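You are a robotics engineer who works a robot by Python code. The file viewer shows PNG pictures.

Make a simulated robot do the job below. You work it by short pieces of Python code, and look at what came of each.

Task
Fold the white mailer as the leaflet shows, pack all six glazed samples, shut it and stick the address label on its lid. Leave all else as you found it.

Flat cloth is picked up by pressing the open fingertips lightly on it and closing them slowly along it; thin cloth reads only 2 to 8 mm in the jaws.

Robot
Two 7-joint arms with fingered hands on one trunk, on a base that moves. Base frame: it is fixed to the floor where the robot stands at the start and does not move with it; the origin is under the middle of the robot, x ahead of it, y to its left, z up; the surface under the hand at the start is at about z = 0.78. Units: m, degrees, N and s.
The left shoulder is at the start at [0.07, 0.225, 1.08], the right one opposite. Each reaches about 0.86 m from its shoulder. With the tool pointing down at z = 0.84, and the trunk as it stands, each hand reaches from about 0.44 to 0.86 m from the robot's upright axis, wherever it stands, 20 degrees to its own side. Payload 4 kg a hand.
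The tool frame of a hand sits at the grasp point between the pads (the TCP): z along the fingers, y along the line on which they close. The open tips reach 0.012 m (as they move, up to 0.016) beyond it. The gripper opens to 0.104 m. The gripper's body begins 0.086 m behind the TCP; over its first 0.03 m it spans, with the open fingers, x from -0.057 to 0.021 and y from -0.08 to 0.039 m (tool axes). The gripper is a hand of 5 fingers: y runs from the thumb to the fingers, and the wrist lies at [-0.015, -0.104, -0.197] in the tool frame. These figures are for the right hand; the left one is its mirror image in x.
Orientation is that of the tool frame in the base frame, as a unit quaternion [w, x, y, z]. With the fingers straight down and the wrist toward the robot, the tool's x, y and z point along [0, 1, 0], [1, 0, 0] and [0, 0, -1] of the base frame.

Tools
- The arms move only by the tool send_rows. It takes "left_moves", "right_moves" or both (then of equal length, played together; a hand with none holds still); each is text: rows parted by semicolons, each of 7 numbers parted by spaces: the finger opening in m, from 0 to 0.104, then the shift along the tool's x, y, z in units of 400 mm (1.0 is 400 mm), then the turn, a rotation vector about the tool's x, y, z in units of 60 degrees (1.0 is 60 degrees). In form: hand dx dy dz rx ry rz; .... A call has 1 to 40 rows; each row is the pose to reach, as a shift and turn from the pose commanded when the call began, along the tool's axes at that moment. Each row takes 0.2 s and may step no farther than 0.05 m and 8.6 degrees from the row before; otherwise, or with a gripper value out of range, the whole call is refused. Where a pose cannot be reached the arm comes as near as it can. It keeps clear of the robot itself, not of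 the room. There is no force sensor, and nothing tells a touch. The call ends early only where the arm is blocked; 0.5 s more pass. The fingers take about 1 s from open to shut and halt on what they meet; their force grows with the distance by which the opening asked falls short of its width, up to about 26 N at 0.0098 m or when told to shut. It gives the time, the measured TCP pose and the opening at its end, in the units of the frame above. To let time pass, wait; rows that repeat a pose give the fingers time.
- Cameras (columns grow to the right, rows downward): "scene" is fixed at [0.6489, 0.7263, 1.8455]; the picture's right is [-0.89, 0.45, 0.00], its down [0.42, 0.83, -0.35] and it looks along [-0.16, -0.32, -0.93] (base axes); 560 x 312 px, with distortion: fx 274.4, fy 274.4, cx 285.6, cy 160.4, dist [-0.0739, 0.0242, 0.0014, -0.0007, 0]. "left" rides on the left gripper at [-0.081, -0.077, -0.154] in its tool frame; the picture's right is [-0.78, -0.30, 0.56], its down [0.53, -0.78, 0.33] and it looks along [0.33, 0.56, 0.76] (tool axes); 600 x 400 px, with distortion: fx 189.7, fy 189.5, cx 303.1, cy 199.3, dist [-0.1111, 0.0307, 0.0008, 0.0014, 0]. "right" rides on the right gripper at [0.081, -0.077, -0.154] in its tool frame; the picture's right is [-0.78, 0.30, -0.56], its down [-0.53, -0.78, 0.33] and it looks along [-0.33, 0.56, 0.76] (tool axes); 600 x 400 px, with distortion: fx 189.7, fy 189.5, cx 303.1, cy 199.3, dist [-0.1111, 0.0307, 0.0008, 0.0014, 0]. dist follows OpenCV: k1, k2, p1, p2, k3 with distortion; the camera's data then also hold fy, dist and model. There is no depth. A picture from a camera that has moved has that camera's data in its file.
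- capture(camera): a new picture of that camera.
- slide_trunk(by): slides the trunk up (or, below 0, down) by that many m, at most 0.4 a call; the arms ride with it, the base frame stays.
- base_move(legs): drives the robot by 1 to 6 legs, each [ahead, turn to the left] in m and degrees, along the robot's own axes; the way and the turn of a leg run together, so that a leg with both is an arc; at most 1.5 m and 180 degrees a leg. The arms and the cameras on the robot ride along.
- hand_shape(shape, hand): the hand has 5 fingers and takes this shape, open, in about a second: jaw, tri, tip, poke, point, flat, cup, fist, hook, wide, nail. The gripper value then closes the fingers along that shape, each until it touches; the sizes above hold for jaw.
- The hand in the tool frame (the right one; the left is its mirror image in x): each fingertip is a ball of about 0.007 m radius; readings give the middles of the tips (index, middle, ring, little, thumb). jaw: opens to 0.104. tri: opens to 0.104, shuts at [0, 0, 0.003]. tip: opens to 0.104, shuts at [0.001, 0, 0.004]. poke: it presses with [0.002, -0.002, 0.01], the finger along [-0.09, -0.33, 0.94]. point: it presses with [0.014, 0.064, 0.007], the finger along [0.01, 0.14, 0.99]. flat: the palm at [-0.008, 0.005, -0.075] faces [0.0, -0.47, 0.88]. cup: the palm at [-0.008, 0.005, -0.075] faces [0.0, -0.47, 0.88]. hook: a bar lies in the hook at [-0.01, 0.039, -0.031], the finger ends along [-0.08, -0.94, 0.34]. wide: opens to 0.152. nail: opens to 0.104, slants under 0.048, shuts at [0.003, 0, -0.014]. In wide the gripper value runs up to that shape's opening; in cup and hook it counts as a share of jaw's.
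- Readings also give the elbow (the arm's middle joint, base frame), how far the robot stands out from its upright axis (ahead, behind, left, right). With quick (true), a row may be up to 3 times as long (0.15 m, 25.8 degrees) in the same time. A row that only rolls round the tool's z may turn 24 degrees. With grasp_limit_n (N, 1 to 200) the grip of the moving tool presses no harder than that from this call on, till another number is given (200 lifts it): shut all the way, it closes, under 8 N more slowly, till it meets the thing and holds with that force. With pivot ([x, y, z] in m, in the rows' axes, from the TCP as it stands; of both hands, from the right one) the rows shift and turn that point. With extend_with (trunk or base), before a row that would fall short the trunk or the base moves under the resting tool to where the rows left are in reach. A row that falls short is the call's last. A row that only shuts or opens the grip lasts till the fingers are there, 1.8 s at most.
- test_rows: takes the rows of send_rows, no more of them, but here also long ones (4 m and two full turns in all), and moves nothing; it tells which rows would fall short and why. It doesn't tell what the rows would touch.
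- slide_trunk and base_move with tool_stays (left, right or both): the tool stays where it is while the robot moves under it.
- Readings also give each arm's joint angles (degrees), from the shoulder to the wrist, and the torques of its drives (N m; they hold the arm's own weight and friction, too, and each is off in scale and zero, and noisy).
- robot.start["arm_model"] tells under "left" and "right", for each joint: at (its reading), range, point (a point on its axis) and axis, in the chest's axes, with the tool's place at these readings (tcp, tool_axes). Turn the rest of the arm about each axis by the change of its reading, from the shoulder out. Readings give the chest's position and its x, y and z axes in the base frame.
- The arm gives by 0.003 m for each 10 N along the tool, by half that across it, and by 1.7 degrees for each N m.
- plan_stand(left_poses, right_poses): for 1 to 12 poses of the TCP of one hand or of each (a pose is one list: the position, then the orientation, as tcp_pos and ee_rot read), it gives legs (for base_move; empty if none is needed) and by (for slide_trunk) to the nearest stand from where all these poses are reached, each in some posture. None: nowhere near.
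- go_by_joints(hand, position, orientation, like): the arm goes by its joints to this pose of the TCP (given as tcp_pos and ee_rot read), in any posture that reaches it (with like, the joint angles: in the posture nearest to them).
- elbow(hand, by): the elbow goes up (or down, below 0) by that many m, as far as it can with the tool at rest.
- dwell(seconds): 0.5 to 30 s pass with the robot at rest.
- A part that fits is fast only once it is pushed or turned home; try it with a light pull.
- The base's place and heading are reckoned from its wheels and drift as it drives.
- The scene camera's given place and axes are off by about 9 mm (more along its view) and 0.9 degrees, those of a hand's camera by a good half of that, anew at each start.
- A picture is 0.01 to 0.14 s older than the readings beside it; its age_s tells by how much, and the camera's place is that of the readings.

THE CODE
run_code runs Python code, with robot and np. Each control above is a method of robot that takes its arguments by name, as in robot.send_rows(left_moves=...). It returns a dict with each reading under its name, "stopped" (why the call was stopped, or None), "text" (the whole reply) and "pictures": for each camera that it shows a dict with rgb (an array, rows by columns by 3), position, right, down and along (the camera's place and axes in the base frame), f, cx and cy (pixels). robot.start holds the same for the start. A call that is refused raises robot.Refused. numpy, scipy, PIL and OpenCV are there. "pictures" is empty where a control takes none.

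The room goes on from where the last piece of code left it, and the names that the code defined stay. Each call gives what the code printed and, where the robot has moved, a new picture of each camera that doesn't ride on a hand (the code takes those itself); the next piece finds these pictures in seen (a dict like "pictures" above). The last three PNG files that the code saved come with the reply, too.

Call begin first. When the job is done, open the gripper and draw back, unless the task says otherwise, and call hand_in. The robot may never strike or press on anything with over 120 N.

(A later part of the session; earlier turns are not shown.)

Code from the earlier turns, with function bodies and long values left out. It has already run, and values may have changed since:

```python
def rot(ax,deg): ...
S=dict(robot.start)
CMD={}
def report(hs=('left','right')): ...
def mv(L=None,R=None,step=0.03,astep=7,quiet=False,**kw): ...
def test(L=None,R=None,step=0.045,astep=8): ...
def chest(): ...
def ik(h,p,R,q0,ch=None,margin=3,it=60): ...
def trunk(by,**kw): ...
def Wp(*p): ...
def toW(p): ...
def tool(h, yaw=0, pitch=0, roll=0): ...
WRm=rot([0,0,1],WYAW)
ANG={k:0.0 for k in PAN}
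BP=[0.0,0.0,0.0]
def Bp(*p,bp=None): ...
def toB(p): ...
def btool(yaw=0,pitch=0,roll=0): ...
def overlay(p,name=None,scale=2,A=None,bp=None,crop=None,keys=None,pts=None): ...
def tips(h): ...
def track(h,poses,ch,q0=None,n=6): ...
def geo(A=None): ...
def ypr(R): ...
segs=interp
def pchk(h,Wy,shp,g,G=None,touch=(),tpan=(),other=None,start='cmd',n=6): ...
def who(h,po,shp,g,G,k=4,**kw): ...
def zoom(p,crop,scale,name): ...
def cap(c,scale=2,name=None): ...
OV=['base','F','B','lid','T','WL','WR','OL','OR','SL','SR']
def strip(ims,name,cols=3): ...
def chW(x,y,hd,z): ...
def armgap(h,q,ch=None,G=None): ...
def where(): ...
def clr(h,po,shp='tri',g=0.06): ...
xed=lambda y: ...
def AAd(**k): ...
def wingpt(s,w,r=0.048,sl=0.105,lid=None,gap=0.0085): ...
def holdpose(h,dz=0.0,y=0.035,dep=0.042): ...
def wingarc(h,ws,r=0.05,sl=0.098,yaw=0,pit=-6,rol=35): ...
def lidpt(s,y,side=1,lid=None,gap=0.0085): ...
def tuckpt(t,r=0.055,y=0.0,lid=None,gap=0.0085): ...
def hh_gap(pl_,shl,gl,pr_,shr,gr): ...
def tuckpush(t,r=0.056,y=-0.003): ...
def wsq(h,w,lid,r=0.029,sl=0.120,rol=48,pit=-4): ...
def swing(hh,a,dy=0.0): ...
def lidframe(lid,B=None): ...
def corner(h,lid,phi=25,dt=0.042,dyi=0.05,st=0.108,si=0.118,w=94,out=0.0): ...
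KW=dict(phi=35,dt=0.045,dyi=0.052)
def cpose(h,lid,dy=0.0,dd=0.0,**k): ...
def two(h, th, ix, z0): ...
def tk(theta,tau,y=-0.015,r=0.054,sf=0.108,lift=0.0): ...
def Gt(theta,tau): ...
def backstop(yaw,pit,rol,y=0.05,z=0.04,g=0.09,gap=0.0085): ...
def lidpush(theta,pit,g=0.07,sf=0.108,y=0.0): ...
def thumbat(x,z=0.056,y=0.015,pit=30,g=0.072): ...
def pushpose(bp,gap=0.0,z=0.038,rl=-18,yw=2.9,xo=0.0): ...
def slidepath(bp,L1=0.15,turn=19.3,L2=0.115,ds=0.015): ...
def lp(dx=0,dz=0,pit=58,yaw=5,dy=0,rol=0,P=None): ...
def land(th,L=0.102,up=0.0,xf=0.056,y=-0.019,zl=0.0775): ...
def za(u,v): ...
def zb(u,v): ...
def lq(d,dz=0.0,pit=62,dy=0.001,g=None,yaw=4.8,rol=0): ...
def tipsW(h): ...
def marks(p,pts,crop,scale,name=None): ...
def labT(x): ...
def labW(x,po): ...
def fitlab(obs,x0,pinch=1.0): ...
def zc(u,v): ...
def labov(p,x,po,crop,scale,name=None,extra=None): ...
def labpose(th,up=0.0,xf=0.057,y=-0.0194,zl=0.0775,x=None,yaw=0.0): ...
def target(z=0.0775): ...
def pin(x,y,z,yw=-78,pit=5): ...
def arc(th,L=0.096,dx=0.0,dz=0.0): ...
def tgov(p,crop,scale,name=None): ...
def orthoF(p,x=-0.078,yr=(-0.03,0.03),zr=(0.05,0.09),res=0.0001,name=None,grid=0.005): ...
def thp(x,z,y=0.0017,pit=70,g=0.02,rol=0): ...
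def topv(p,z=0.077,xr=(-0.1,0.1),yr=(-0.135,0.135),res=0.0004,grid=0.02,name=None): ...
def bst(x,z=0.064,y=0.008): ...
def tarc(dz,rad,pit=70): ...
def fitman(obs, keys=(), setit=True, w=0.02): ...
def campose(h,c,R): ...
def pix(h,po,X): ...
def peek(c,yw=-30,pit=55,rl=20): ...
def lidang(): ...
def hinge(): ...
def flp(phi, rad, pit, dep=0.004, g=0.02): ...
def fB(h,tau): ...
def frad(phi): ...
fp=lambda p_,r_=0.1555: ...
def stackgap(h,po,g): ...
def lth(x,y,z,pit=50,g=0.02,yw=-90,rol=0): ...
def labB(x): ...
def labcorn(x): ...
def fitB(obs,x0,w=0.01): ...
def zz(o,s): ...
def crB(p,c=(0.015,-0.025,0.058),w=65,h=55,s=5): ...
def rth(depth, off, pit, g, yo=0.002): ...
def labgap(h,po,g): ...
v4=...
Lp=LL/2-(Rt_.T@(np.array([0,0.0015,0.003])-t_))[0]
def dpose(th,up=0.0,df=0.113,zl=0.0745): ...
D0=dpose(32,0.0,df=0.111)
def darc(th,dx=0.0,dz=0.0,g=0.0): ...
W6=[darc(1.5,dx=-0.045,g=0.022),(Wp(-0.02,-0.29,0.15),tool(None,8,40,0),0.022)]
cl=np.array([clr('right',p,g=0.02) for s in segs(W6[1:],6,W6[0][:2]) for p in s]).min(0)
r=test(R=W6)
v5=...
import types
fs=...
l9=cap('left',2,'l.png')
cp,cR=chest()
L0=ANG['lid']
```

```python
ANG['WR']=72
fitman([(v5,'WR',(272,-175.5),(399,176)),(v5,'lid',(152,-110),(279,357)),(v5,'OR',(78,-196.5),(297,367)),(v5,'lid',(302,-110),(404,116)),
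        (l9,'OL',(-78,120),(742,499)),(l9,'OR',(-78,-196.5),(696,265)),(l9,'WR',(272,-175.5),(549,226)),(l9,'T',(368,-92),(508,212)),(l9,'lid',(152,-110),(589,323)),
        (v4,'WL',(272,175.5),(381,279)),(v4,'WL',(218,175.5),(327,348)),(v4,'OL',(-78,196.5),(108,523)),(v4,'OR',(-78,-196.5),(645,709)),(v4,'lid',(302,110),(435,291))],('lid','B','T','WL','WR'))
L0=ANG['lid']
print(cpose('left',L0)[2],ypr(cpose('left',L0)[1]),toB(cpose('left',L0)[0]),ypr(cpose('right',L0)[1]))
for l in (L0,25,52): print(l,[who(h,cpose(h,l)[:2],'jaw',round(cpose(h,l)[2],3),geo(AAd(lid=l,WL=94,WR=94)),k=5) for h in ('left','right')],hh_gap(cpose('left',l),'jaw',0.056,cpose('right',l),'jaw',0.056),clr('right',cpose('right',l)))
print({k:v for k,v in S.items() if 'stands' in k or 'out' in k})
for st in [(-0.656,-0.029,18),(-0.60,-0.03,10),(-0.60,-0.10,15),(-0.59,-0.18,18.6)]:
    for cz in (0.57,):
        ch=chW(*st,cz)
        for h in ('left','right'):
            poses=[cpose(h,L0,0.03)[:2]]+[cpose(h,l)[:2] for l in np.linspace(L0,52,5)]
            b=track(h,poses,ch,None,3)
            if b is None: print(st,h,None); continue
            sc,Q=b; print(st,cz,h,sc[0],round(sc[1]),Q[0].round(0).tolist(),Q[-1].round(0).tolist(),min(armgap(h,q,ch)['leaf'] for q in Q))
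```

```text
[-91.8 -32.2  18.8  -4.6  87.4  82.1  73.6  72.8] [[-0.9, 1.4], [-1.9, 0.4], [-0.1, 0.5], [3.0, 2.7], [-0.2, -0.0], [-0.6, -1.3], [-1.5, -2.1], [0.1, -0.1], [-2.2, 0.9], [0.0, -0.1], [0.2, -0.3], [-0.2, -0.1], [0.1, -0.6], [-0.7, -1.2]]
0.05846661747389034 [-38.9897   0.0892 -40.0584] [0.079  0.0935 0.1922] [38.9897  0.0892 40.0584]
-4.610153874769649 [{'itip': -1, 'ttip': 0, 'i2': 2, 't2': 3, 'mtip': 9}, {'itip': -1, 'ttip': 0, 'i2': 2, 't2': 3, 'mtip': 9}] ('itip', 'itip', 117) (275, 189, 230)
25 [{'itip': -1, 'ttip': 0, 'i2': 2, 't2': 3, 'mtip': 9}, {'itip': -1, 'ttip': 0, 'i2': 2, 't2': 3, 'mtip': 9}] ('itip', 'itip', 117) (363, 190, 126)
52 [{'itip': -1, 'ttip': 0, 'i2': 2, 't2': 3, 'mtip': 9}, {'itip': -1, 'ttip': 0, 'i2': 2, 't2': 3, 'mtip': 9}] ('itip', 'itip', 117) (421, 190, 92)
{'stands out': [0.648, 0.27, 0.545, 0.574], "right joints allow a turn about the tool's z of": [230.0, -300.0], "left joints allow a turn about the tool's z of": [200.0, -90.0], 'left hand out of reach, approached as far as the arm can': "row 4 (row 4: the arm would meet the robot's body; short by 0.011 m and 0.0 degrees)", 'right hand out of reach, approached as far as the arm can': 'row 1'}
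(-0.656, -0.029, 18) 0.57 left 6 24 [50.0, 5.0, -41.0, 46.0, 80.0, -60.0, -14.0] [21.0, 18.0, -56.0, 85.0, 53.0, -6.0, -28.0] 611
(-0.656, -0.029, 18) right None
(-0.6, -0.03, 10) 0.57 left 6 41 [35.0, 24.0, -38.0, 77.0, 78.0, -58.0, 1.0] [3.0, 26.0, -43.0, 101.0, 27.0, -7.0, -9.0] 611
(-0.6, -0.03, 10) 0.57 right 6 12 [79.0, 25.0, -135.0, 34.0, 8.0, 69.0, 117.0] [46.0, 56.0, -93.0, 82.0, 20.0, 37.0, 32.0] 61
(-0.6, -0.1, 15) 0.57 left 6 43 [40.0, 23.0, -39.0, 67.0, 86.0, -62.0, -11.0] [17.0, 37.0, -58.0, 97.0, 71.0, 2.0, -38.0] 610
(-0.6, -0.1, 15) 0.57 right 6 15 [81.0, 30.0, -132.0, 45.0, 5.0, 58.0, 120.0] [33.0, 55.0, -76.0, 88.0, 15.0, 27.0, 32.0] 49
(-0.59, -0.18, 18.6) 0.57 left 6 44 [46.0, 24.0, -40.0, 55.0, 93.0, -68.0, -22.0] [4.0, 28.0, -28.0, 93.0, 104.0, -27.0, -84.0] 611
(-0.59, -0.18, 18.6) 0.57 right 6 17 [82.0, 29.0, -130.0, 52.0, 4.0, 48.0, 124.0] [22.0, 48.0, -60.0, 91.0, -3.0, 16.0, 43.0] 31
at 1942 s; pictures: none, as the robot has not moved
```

```python
def rwing(w,lid,r=0.046,sl=0.095,yw=28,pit=38,g=0.03):
    R=btool(yw,pit,0); return (wingpt('R',w,r,sl,lid,gap=0.008)[0]-R@np.array([0.006,0.007+g/2,0.004]),R,g)
for l,w in ((L0,66),(L0,80),(L0,97),(20,97),(35,96),(50,94)):
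    po=rwing(w,l); print(round(l),w,who('right',po[:2],'jaw',0.03,geo(AAd(lid=l,WL=94,WR=max(w,73))),k=5),clr('right',po),hh_gap(cpose('left',l),'jaw',0.058,po,'jaw',0.03))
cp,cR=chest()
for cz in (0.50,0.56):
    ch=(cp+[0,0,cz-toW(cp)[2]],cR)
    for h,poses in (('left',[cpose('left',L0,0.04)[:2]]+[cpose('left',l)[:2] for l in np.linspace(L0,52,7)]),('right',[rwing(60,L0)[:2]]+[rwing(96,l)[:2] for l in np.linspace(L0,52,7)])):
        q0=ik(h,*poses[0],np.array(S[h+'_joint angles']),ch)[0]
        sc,Q=track(h,poses,ch,q0); print(cz,h,sc,Q[0].round(0),Q[-1].round(0),min(armgap(h,q,ch)['leaf'] for q in Q))
```

```text
-5 66 {'i1': 4, 'i2': 4, 'itip': 5, 'i0': 19, 'ttip': 21} (349, 137, 94) ('itip', 'i2', 192)
-5 80 {'i2': -1, 'i1': -1, 'itip': -1, 'm2': 16, 'm1': 16} (358, 147, 104) ('itip', 'i2', 183)
-5 97 {'itip': -1, 'i2': -1, 'i1': 0, 'mtip': 14, 'm2': 14} (365, 159, 117) ('itip', 'i2', 171)
20 97 {'i2': -2, 'i1': -1, 'itip': -1, 'i0': 7, 'm2': 13} (401, 154, 118) ('itip', 'i2', 169)
35 96 {'i2': -2, 'i1': -1, 'itip': -1, 'i0': 7, 'm2': 13} (417, 148, 118) ('itip', 'i1', 169)
50 94 {'i2': -2, 'i1': -1, 'itip': -1, 'i0': 5, 'ttip': 7} (426, 142, 117) ('itip', 'i1', 169)
0.5 left (8, np.float64(34.431623415593535)) [ 40.  32. -34.  79.  82. -62.   6.] [  6.  30. -35. 109.  20. -17.   6.] 611
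0.5 right (8, np.float64(50.956440489699446)) [ 50.  50. -74.  83. -10.  10.  74.] [ 24.  50. -55.  90. -14.  10.  62.] 72
0.56 left (8, np.float64(43.7399935439322)) [ 37.  29. -35.  72.  83. -58.  -2.] [  5.  28. -37.  99.  28.  -8.  -6.] 611
0.56 right (8, np.float64(61.15281638457664)) [ 38.  42. -61.  73. -23.  17.  75.] [ 18.  40. -47.  78. -24.  18.  62.] 76
at 1942 s; pictures: none, as the robot has not moved
```

```python
def rwing(w,lid,r=0.046,sl=0.095,yw=12,pit=30,rl=26,g=0.03,out=0.0):
    R=btool(yw,pit,rl); return (wingpt('R',w,r,sl,lid,gap=0.008+out)[0]-R@np.array([0.006,0.007+g/2,0.004]),R,g)
for l,w in ((L0,73),(L0,97),(20,97),(35,96),(50,94)):
    po=rwing(w,l); print(round(l),w,who('right',po[:2],'jaw',0.03,geo(AAd(lid=l,WL=94,WR=max(w,73))),k=5),clr('right',po))
ch=(cp+[0,0,0.53-toW(cp)[2]],cR)
poses=[rwing(73,L0,out=0.03)[:2]]+[rwing(96,l)[:2] for l in np.linspace(L0,52,7)]
q0=ik('right',*poses[0],np.array(S['right_joint angles']),ch)[0]; sc,Q=track('right',poses,ch,q0); print(sc,Q[0].round(0),Q[-1].round(0),min(armgap('right',q,ch)['leaf'] for q in Q))
G=geo()
for dy,dd in ((0.05,-0.012),(0.026,-0.008),(0.012,-0.004),(0,0)):
    po=cpose('left',L0,dy,dd); print(dy,dd,who('left',po[:2],'jaw',0.058,G,k=4))
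gC=cpose('left',L0)[2]
Wl=[(Bp(-0.01,0.22,0.22),btool(-55,8,-20),gC),cpose('left',L0,0.09,-0.014),cpose('left',L0,0.035,-0.012)]
Wr=[rwing(73,L0,out=0.05),rwing(73,L0,out=0.05),rwing(73,L0,out=0.012)]
pchk('left',Wl,'jaw',0.058); pchk('right',Wr,'jaw',0.03); print(np.array([clr('right',p,g=0.03) for s in segs(Wr,6,CMD['right'][:2]) for p in s]).min(0))
```

```text
-5 73 {'itip': -1, 'i2': 1, 'ttip': 8, 'i1': 8, 't2': 14} (357, 127, 112)
-5 97 {'itip': -1, 'i2': 1, 'i1': 9, 'mtip': 14, 'ttip': 15} (368, 140, 130)
20 97 {'itip': -1, 'i2': 1, 'i1': 8, 'mtip': 15, 'm2': 16} (404, 139, 132)
35 96 {'itip': -1, 'i2': 1, 'i1': 7, 'mtip': 15, 'm2': 16} (420, 137, 132)
50 94 {'itip': -1, 'ttip': 0, 'i2': 1, 't2': 3, 'i1': 7} (430, 134, 131)
(8, np.float64(52.027487984621885)) [ 55.  49. -84.  79.  16.   6.  80.] [ 25.  48. -59.  88.   7.   2.  70.] 67
0.05 -0.012 {'itip': 12, 'i2': 15, 'mtip': 25, 'i1': 26}
0.026 -0.008 {'itip': 7, 'i2': 10, 'ttip': 11, 't2': 14}
0.012 -0.004 {'ttip': -3, 't2': 0, 'itip': 3, 'i2': 6}
0 0 {'t2': -8, 'itip': -1, 'ttip': 0, 't1': 0}
gaps ['r2 38', 'itip 40', 'itip 11']
gaps ['wrist 46', 'wrist 46', 'itip 11']
[330  95  66]
at 1942 s; pictures: none, as the robot has not moved
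```

```python
trunk(0.08,tool_stays='both'); CMD['left'][2]=0.026; CMD['right'][2]=0.022; where()
r=test(L=Wl+[cpose('left',L0),cpose('left',20),cpose('left',44)],R=Wr+[rwing(97,L0),rwing(97,20),rwing(96,44)])
if 'every row' in r['text']:
    mv(L=Wl[:2],R=Wr[:2],step=0.02,astep=5); mv(L=Wl[2:],R=Wr[2:],step=0.01)
    v9=cap('right',2,'r.png'); l9=cap('left',2,'l.png'); overlay(v9,'r.png',2,keys=OV); overlay(l9,'l.png',2,keys=OV)
```

```text
stopped None chest [-0.2589, 0.3807, 1.3093]
left p [0.146  0.6168 0.9496] err mm [0. 0. 0.] deg 0.0 gap 0.0272 q [17.6, 46.6, -39.0, 117.2, 56.9, -45.8, -12.1] elb [-0.2382, 0.8631, 1.0906]
right p [0.4136 0.2743 0.9284] err mm [0. 0. 0.] deg 0.0 gap 0.0216 q [13.3, 47.1, -37.6, 94.5, -38.9, -23.4, 90.3] elb [0.0049, -0.0185, 1.0863]
stand W [-0.656 -0.029] 3.2 chest z 0.529 L [-0.204  0.104  0.17 ] R [-0.022 -0.29   0.148]
19 rows: every row is in reach
left fingertips at the last pose, as now bent (base frame): [[0.246, 0.573, 0.943], [0.252, 0.589, 0.942], [0.256, 0.606, 0.944], [0.257, 0.622, 0.954], [0.216, 0.59, 0.919]]
right fingertips at the last pose, as now bent (base frame): [[0.329, 0.403, 0.897], [0.339, 0.392, 0.889], [0.35, 0.38, 0.886], [0.359, 0.363, 0.889], [0.304, 0.382, 0.878]]
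left p [0.2699 0.7163 0.9728] err mm [2.1 1.9 2.3] deg 0.3 gap 0.0561 q [38.5, 34.5, -32.4, 72.5, 88.0, -62.1, -4.6] elb [-0.1289, 0.8434, 1.1037]
right p [0.4233 0.3781 0.9446] err mm [ 0.5  1.7 -0.8] deg 0.2 gap 0.0291 q [54.8, 48.7, -82.3, 74.9, 0.6, 9.5, 95.6] elb [0.1217, 0.0147, 1.1791]
left p [0.2951 0.6641 0.9708] err mm [-0.2 -2.7  0.1] deg 0.3 gap 0.0561 q [40.7, 28.8, -35.6, 71.9, 82.7, -59.4, 0.4] elb [-0.098, 0.8195, 1.0966]
right p [0.3941 0.4013 0.9461] err mm [-0.1 -0.  -0.6] deg 0.3 gap 0.0291 q [51.7, 49.2, -79.7, 82.6, 0.4, 2.7, 93.7] elb [0.1155, 0.0085, 1.1726]
at 1949 s; pictures: scene, r.png, l.png
```

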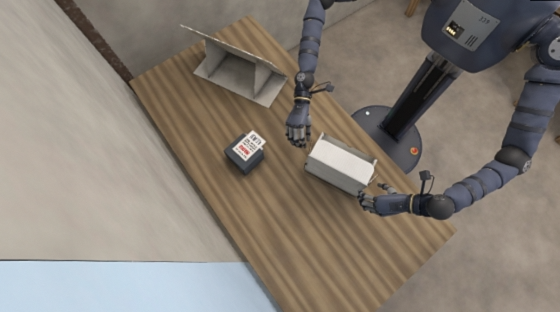

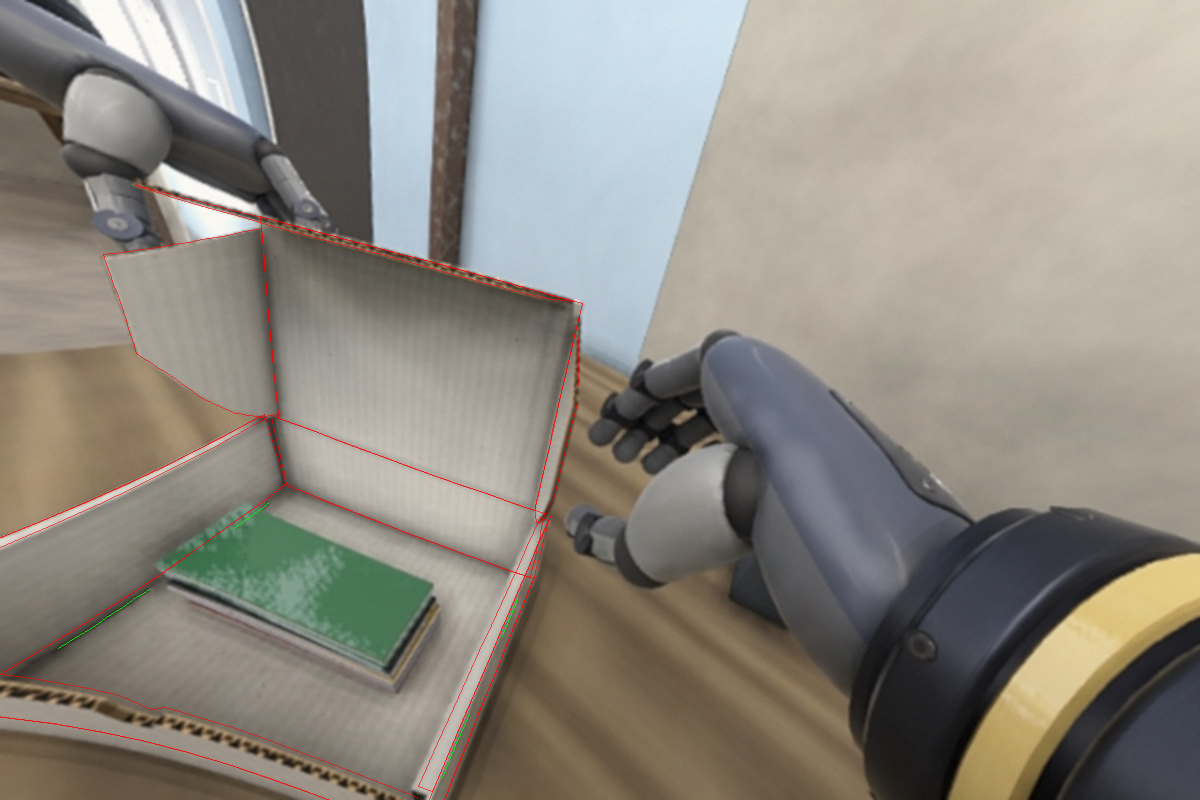

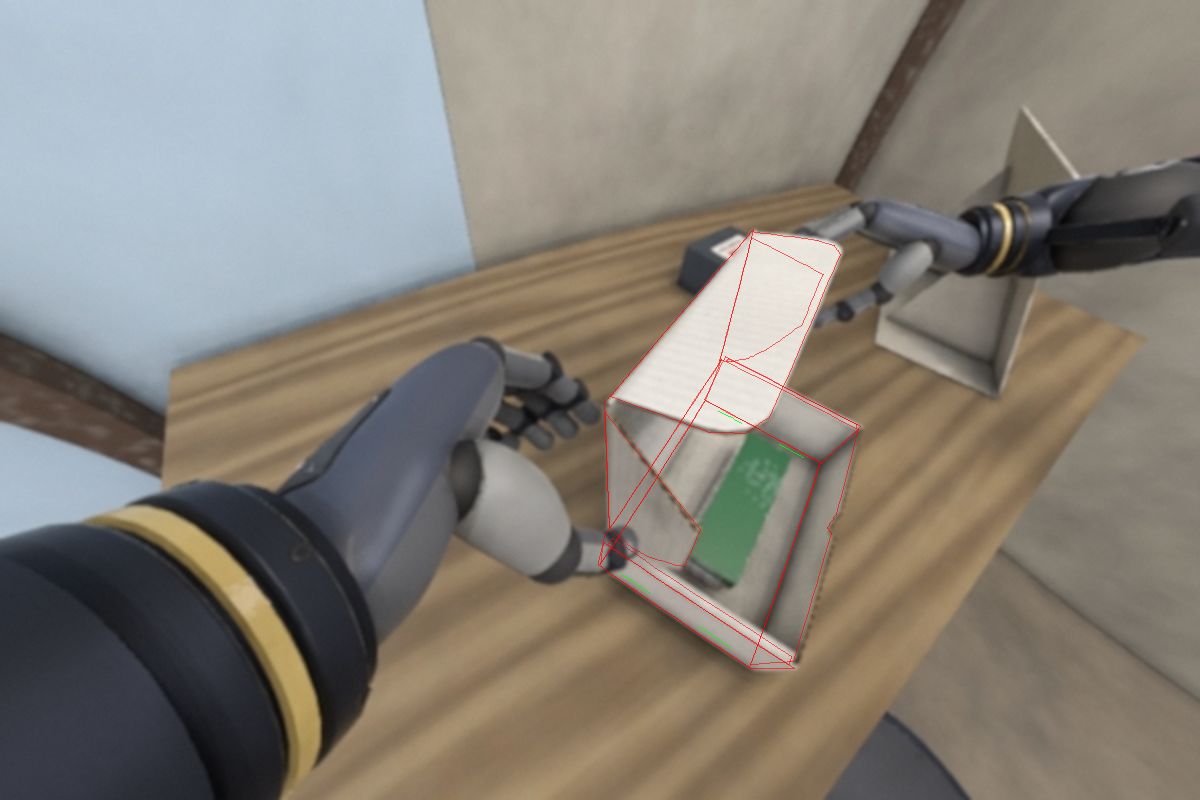

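```python
cq=lambda l,dy=0.0,dd=0.0: cpose('left',l,dy,dd,w=97)
mv(L=[cq(L0,0.018,-0.006),cq(L0,0.008,-0.002),cq(L0)],R=[rwing(76,L0),rwing(87,L0),rwing(98,L0)],step=0.004,astep=2)
ls=np.linspace(L0,17,5)[1:]
mv(L=[cq(l) for l in ls],R=[rwing(98,l) for l in ls],step=0.006,astep=2)
ANG.update(lid=17,WL=97,WR=98)
v9=cap('right',2,'r.png'); l9=cap('left',2,'l.png'); overlay(v9,'r.png',2,keys=OV); overlay(l9,'l.png',2,keys=OV)
```

```text
left p [0.3051 0.6306 0.9725] err mm [0.8 0.8 0.2] deg 0.5 gap 0.0588 q [40.6, 26.4, -37.4, 74.6, 77.9, -56.9, 6.7] elb [-0.0929, 0.8059, 1.0936]
right p [0.3721 0.4229 0.9489] err mm [ 1.5 -0.2  1.1] deg 0.3 gap 0.0291 q [49.3, 48.7, -77.8, 87.7, 0.1, -2.7, 92.5] elb [0.1096, 0.0091, 1.1592]
left p [0.2687 0.6087 0.9649] err mm [0.3 1.4 1.1] deg 0.3 gap 0.0575 q [28.3, 32.7, -39.0, 95.9, 59.3, -40.7, 10.2] elb [-0.1624, 0.8179, 1.0673]
right p [0.342  0.404  0.9279] err mm [ 0.6 -0.9 -0.2] deg 0.3 gap 0.0302 q [39.5, 50.9, -70.1, 91.6, -3.0, -2.7, 90.1] elb [0.0813, -0.008, 1.1434]
at 1955 s; pictures: scene, r.png, l.png
```

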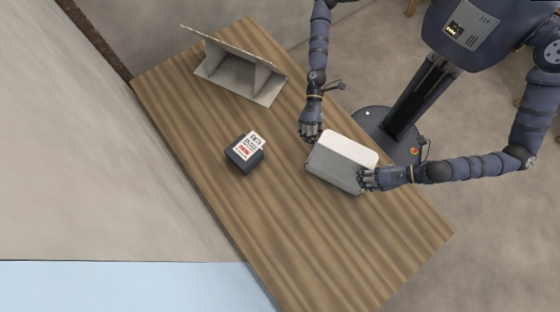

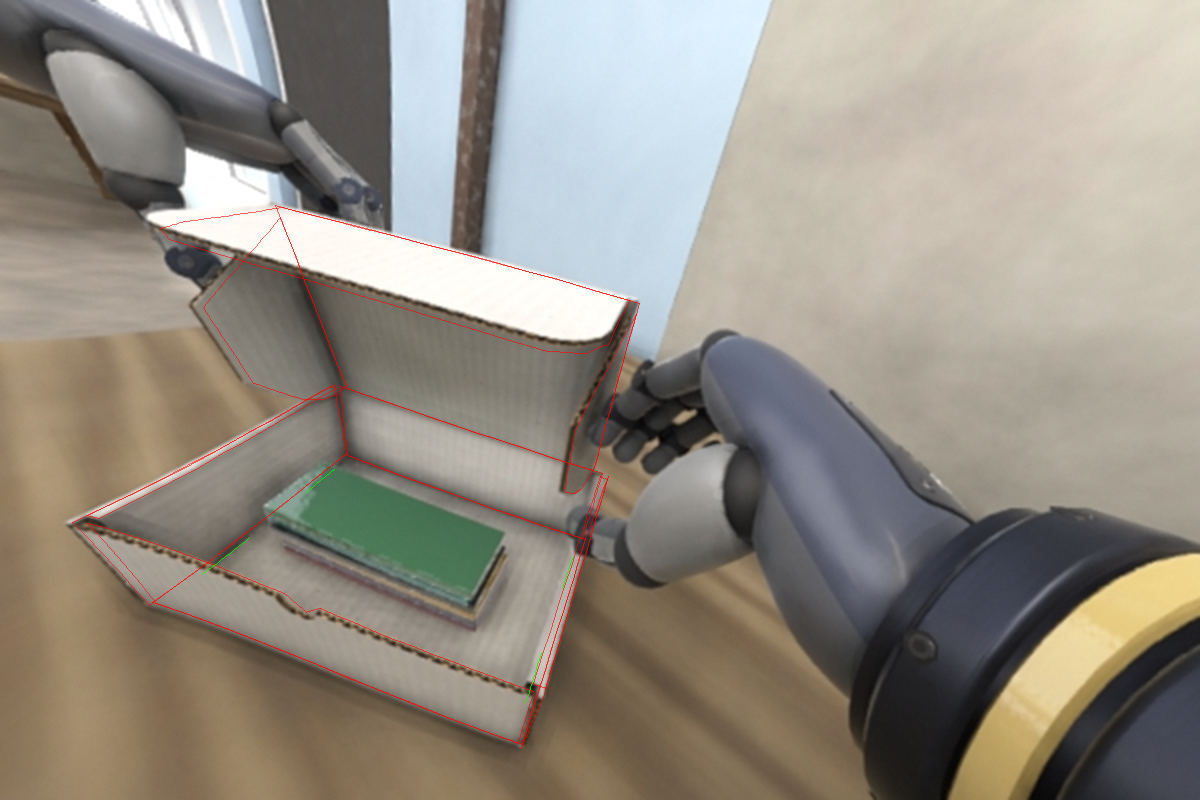

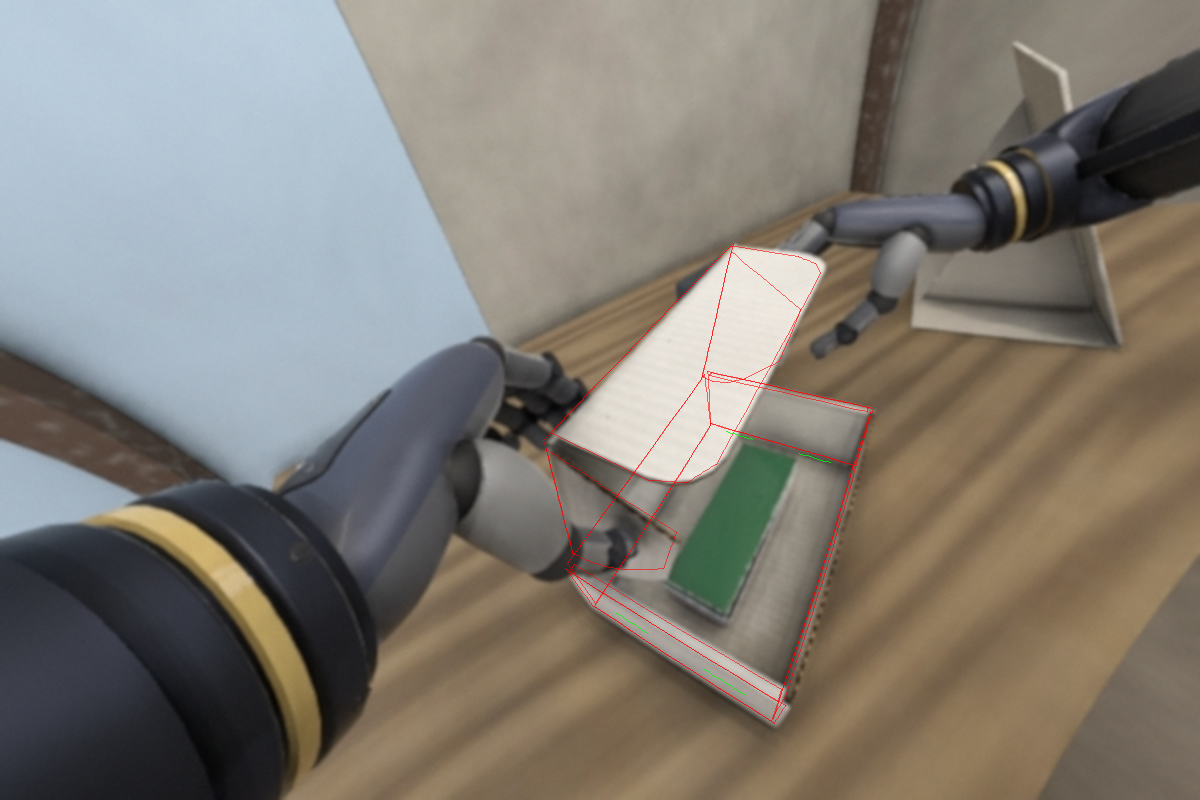

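```python
import inspect
print(report() if False else '')
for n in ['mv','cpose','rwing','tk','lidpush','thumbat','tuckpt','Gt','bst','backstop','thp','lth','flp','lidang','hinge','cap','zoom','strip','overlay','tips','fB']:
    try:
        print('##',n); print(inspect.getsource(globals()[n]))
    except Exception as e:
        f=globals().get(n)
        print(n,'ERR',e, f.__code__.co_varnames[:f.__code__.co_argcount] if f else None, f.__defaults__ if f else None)
print(ANG,BP)
```

```text

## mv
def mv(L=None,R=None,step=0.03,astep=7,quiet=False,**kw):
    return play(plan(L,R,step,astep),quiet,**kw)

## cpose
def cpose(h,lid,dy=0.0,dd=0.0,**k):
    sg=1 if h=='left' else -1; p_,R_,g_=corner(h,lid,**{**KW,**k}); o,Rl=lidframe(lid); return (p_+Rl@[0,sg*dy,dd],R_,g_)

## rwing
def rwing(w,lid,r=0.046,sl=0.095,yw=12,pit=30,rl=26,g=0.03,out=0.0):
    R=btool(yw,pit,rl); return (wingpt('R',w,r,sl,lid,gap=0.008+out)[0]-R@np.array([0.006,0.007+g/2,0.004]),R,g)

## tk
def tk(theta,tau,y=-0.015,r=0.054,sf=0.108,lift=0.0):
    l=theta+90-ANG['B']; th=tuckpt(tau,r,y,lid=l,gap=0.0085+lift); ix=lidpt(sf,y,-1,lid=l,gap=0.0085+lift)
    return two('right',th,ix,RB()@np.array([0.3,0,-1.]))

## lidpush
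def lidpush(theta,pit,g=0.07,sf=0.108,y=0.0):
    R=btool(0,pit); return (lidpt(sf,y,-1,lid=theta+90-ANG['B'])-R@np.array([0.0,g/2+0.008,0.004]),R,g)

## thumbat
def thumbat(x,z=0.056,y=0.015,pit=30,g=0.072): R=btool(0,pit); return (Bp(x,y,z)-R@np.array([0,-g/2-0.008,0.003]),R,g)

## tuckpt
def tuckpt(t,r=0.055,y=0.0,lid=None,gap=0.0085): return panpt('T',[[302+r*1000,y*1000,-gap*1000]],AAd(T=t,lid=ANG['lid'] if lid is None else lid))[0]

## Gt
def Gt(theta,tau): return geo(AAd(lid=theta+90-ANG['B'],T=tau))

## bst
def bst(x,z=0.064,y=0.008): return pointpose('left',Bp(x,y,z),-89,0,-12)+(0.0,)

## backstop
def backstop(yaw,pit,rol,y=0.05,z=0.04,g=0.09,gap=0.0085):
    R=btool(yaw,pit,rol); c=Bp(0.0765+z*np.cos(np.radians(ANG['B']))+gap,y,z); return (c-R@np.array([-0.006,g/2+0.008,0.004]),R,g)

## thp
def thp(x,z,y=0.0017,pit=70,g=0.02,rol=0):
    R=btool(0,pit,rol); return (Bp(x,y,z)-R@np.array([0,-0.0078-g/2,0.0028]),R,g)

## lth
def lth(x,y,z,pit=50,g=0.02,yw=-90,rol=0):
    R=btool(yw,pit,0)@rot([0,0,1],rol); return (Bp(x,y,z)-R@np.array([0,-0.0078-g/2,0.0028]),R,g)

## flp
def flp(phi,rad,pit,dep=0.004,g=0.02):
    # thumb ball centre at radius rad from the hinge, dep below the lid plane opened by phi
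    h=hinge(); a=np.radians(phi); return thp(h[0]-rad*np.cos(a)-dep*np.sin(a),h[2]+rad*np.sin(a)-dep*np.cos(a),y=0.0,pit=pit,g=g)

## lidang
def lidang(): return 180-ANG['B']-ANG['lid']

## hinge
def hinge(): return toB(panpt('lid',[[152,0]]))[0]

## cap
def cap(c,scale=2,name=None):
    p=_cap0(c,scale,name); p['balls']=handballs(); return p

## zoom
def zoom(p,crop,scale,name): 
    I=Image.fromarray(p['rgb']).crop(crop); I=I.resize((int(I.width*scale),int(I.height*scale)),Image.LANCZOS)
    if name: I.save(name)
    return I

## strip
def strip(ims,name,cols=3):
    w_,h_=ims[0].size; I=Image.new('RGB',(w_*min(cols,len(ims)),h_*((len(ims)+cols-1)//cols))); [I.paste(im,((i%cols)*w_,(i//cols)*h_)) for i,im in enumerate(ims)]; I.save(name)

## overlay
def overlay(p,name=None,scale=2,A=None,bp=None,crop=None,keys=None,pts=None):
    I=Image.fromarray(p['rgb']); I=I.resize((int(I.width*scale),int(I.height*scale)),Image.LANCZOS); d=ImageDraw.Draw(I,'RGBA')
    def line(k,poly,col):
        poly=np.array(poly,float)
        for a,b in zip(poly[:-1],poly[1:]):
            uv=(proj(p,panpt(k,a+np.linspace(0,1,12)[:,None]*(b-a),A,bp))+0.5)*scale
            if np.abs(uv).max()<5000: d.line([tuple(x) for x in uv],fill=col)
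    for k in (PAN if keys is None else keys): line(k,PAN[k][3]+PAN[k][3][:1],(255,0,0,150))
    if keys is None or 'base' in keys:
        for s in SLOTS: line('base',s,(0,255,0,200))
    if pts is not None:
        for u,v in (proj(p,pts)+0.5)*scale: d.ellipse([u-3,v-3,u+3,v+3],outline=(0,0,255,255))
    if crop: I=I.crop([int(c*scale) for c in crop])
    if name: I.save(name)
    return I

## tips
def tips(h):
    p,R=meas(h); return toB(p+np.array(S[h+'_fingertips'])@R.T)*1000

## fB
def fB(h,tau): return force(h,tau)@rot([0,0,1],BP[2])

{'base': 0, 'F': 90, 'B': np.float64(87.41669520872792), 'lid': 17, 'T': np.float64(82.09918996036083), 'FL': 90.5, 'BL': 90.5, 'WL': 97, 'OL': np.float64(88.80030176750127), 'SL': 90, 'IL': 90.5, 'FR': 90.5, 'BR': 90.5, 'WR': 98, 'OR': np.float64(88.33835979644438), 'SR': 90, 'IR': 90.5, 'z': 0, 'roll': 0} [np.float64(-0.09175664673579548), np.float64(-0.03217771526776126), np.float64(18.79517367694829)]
at 1955 s; pictures: none, as the robot has not moved
```

```python
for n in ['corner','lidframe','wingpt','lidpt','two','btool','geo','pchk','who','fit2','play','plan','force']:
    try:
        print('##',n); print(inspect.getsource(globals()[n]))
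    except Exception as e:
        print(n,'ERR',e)
print(KW, OV)
pl=cap('left'); pr=cap('right'); ps=cap('scene')
overlay(pl,'a.png',2,keys=OV); overlay(pr,'b.png',2,keys=OV); zoom(ps,(130,20,460,312),3,'c.png')
print(tips('left').round(1)); print(tips('right').round(1))
```

```text
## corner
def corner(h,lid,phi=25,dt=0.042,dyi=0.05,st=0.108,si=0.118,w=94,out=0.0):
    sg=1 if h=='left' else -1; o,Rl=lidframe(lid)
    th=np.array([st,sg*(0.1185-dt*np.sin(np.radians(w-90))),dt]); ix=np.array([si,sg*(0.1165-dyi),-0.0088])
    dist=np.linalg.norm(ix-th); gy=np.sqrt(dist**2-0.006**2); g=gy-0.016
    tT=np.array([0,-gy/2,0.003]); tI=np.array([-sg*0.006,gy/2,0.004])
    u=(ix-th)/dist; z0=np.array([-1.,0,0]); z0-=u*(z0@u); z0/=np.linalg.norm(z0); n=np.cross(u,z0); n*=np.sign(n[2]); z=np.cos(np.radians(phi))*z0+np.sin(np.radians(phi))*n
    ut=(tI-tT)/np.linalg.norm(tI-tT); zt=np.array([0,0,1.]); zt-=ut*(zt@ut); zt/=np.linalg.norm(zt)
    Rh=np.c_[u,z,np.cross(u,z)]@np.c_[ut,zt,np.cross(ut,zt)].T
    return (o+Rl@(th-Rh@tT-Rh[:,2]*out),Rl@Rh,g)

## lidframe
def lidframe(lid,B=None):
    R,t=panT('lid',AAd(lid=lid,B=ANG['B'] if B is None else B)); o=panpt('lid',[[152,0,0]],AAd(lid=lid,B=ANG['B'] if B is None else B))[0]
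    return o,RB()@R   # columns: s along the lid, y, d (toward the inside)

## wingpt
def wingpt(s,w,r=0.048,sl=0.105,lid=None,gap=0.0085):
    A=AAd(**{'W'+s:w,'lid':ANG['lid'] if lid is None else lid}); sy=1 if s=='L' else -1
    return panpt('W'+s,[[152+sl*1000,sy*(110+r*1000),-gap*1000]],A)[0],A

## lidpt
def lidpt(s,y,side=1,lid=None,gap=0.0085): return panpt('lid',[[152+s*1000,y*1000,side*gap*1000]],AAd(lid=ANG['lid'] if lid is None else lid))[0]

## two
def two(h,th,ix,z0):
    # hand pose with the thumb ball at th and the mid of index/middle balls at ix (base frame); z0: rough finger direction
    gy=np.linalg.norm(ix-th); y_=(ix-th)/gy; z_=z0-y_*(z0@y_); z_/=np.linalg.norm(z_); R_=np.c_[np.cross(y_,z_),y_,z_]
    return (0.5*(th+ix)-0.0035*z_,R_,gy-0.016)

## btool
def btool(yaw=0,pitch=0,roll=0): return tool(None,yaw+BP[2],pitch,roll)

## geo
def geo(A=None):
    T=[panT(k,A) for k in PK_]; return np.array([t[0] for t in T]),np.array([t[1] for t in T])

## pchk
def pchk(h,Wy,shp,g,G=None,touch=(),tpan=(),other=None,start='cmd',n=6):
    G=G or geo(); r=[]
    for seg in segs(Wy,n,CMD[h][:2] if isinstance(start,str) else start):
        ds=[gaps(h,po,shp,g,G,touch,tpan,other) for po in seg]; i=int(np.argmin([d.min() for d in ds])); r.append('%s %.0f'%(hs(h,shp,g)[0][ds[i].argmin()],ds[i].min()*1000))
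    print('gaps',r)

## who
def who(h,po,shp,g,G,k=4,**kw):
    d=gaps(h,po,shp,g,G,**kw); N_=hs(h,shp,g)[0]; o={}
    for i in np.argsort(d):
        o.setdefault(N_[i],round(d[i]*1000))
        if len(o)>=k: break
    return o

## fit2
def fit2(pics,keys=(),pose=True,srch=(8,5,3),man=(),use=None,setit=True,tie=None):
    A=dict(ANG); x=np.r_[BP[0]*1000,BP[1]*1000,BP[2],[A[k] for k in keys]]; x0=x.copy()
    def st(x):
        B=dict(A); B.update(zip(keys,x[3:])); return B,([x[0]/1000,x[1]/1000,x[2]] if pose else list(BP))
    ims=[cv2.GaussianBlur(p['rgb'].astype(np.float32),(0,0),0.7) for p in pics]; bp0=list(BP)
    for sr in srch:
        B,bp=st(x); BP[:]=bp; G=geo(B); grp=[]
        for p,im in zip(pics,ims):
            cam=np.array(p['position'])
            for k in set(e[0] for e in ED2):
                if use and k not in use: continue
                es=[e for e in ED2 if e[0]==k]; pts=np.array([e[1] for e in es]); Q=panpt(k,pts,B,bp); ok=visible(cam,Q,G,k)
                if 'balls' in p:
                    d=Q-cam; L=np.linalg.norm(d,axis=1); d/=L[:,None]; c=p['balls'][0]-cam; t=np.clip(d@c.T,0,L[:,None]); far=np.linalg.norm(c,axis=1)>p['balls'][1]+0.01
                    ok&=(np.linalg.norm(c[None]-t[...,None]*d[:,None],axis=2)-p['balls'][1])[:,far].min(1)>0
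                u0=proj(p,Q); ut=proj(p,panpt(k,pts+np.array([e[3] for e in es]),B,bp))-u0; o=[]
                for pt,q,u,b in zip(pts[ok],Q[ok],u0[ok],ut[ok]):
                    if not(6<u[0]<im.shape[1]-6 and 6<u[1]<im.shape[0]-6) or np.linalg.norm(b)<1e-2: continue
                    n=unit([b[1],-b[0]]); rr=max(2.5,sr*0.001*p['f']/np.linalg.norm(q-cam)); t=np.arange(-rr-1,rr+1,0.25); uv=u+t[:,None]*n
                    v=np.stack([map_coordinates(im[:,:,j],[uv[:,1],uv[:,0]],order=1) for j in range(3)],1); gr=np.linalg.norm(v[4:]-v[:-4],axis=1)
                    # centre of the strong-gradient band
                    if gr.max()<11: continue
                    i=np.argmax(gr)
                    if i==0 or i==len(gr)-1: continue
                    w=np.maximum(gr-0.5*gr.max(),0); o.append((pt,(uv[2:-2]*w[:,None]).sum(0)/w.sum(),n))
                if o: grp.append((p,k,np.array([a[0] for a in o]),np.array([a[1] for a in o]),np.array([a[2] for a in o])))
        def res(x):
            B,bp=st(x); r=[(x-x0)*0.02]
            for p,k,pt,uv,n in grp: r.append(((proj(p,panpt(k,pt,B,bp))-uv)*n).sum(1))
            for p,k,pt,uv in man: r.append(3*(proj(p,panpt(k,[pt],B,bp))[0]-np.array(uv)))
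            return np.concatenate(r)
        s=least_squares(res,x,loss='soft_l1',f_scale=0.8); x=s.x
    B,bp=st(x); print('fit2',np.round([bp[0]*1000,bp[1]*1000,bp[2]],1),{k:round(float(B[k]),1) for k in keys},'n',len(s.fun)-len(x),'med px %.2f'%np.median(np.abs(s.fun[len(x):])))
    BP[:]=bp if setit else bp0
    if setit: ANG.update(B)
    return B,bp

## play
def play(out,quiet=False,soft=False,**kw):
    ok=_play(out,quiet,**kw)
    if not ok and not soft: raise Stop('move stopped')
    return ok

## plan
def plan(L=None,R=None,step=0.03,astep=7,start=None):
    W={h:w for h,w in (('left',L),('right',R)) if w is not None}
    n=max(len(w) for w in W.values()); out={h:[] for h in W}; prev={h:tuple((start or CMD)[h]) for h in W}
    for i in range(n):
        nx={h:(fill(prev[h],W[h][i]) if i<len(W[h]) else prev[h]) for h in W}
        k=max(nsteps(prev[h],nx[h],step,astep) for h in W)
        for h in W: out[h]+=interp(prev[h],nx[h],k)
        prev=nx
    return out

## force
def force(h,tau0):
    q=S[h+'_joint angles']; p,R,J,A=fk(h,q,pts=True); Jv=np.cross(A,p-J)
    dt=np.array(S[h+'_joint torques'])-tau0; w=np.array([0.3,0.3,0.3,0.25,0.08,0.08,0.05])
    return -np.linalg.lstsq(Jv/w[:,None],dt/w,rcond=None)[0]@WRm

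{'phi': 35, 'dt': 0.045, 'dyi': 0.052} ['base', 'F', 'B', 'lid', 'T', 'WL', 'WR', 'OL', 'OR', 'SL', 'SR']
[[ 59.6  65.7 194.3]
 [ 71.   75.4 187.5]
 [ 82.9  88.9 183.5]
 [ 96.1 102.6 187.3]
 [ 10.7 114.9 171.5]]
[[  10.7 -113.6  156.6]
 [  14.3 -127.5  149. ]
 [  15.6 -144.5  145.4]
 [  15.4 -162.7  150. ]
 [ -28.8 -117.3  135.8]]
at 1955 s; pictures: a.png, b.png, c.png
```

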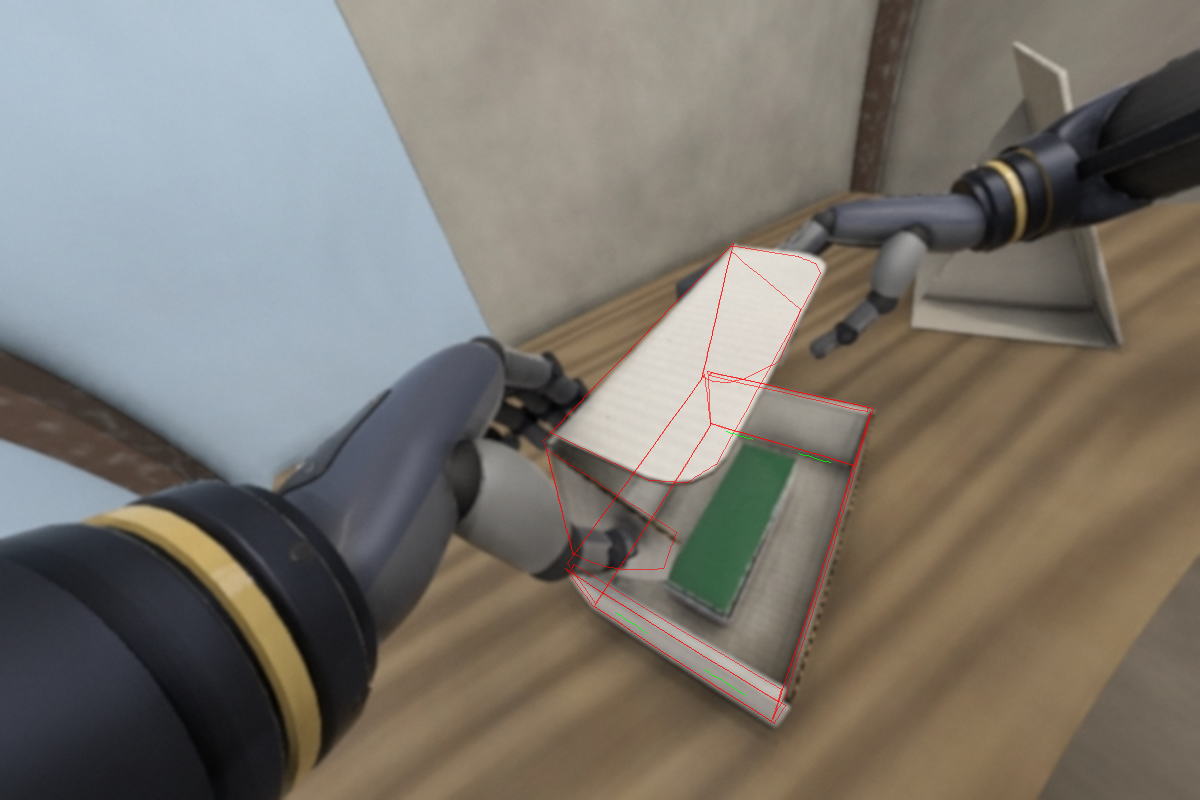

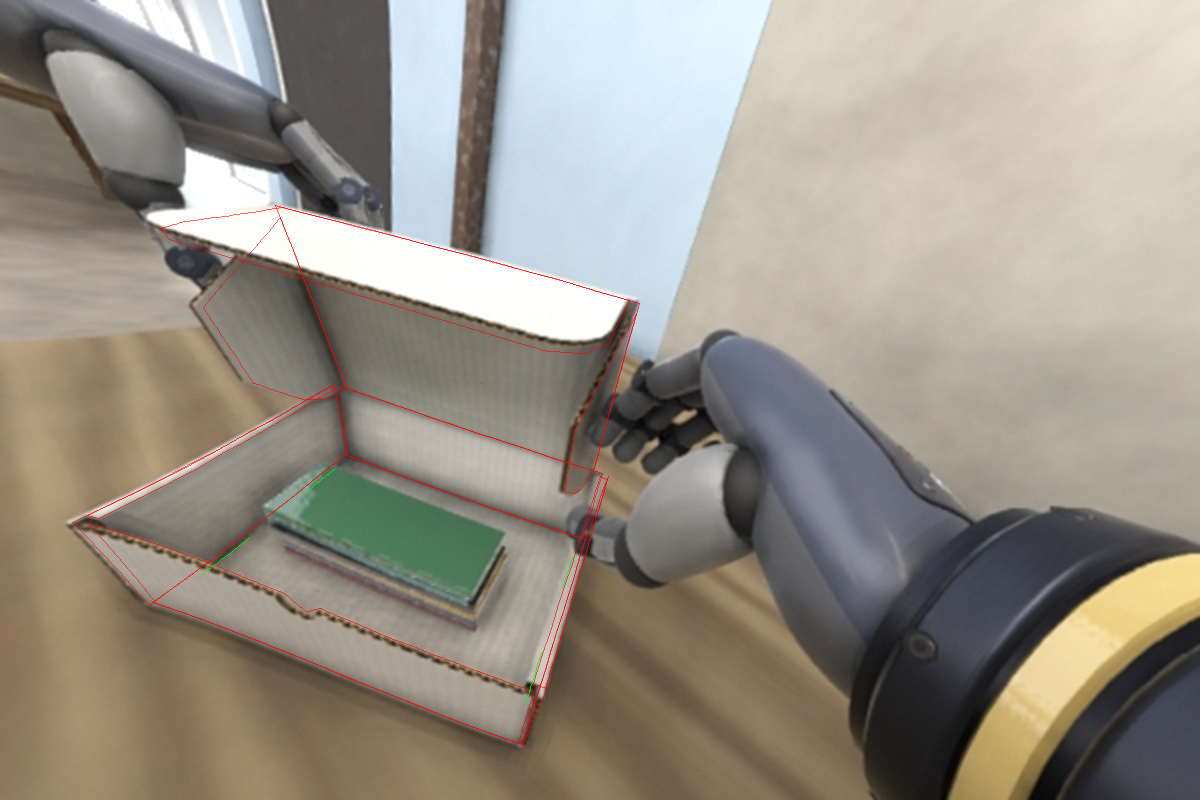

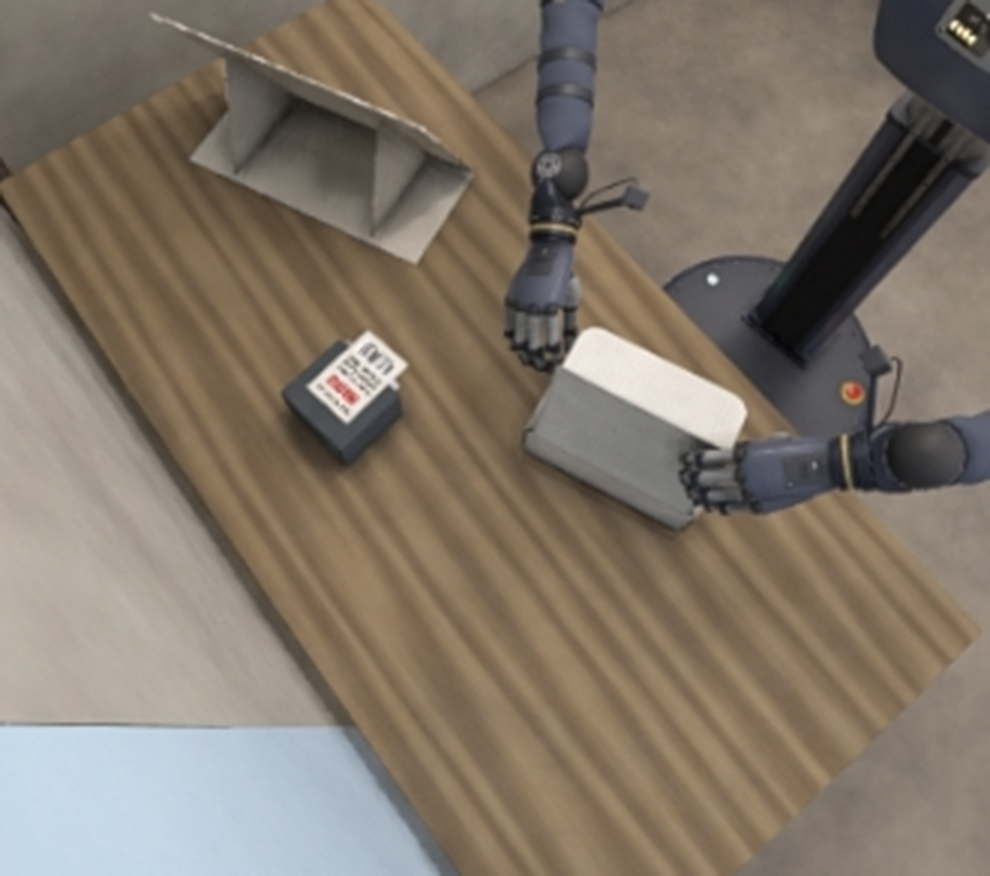

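```python
tauL=np.array(S['left_joint torques']); tauR=np.array(S['right_joint torques'])
ls=[17,19,21,23,25,27]
mv(L=[cq(l,-0.002) for l in ls],R=[rwing(98,l) for l in ls],step=0.006,astep=2)
ANG['lid']=27
print(fB('left',tauL).round(1),fB('right',tauR).round(1))
pl=cap('left'); pr=cap('right')
overlay(pl,'a.png',4,keys=OV,crop=(240,100,480,380)); overlay(pr,'b.png',3,keys=OV,crop=(0,80,360,400))
```

```text
left p [0.2534 0.5981 0.9547] err mm [-1.   1.9  0.1] deg 0.4 gap 0.0562 q [21.6, 32.8, -38.5, 101.6, 47.5, -33.6, 10.2] elb [-0.192, 0.8113, 1.0525]
right p [0.3318 0.3982 0.9149] err mm [ 1.4  0.2 -0. ] deg 0.3 gap 0.0306 q [34.5, 50.8, -66.2, 92.1, -4.6, -2.1, 88.7] elb [0.0677, -0.0144, 1.1304]
[0.3 2.  1.4] [ 2.5  0.8 -0.8]
at 1957 s; pictures: scene, right.png, a.png, b.png
```

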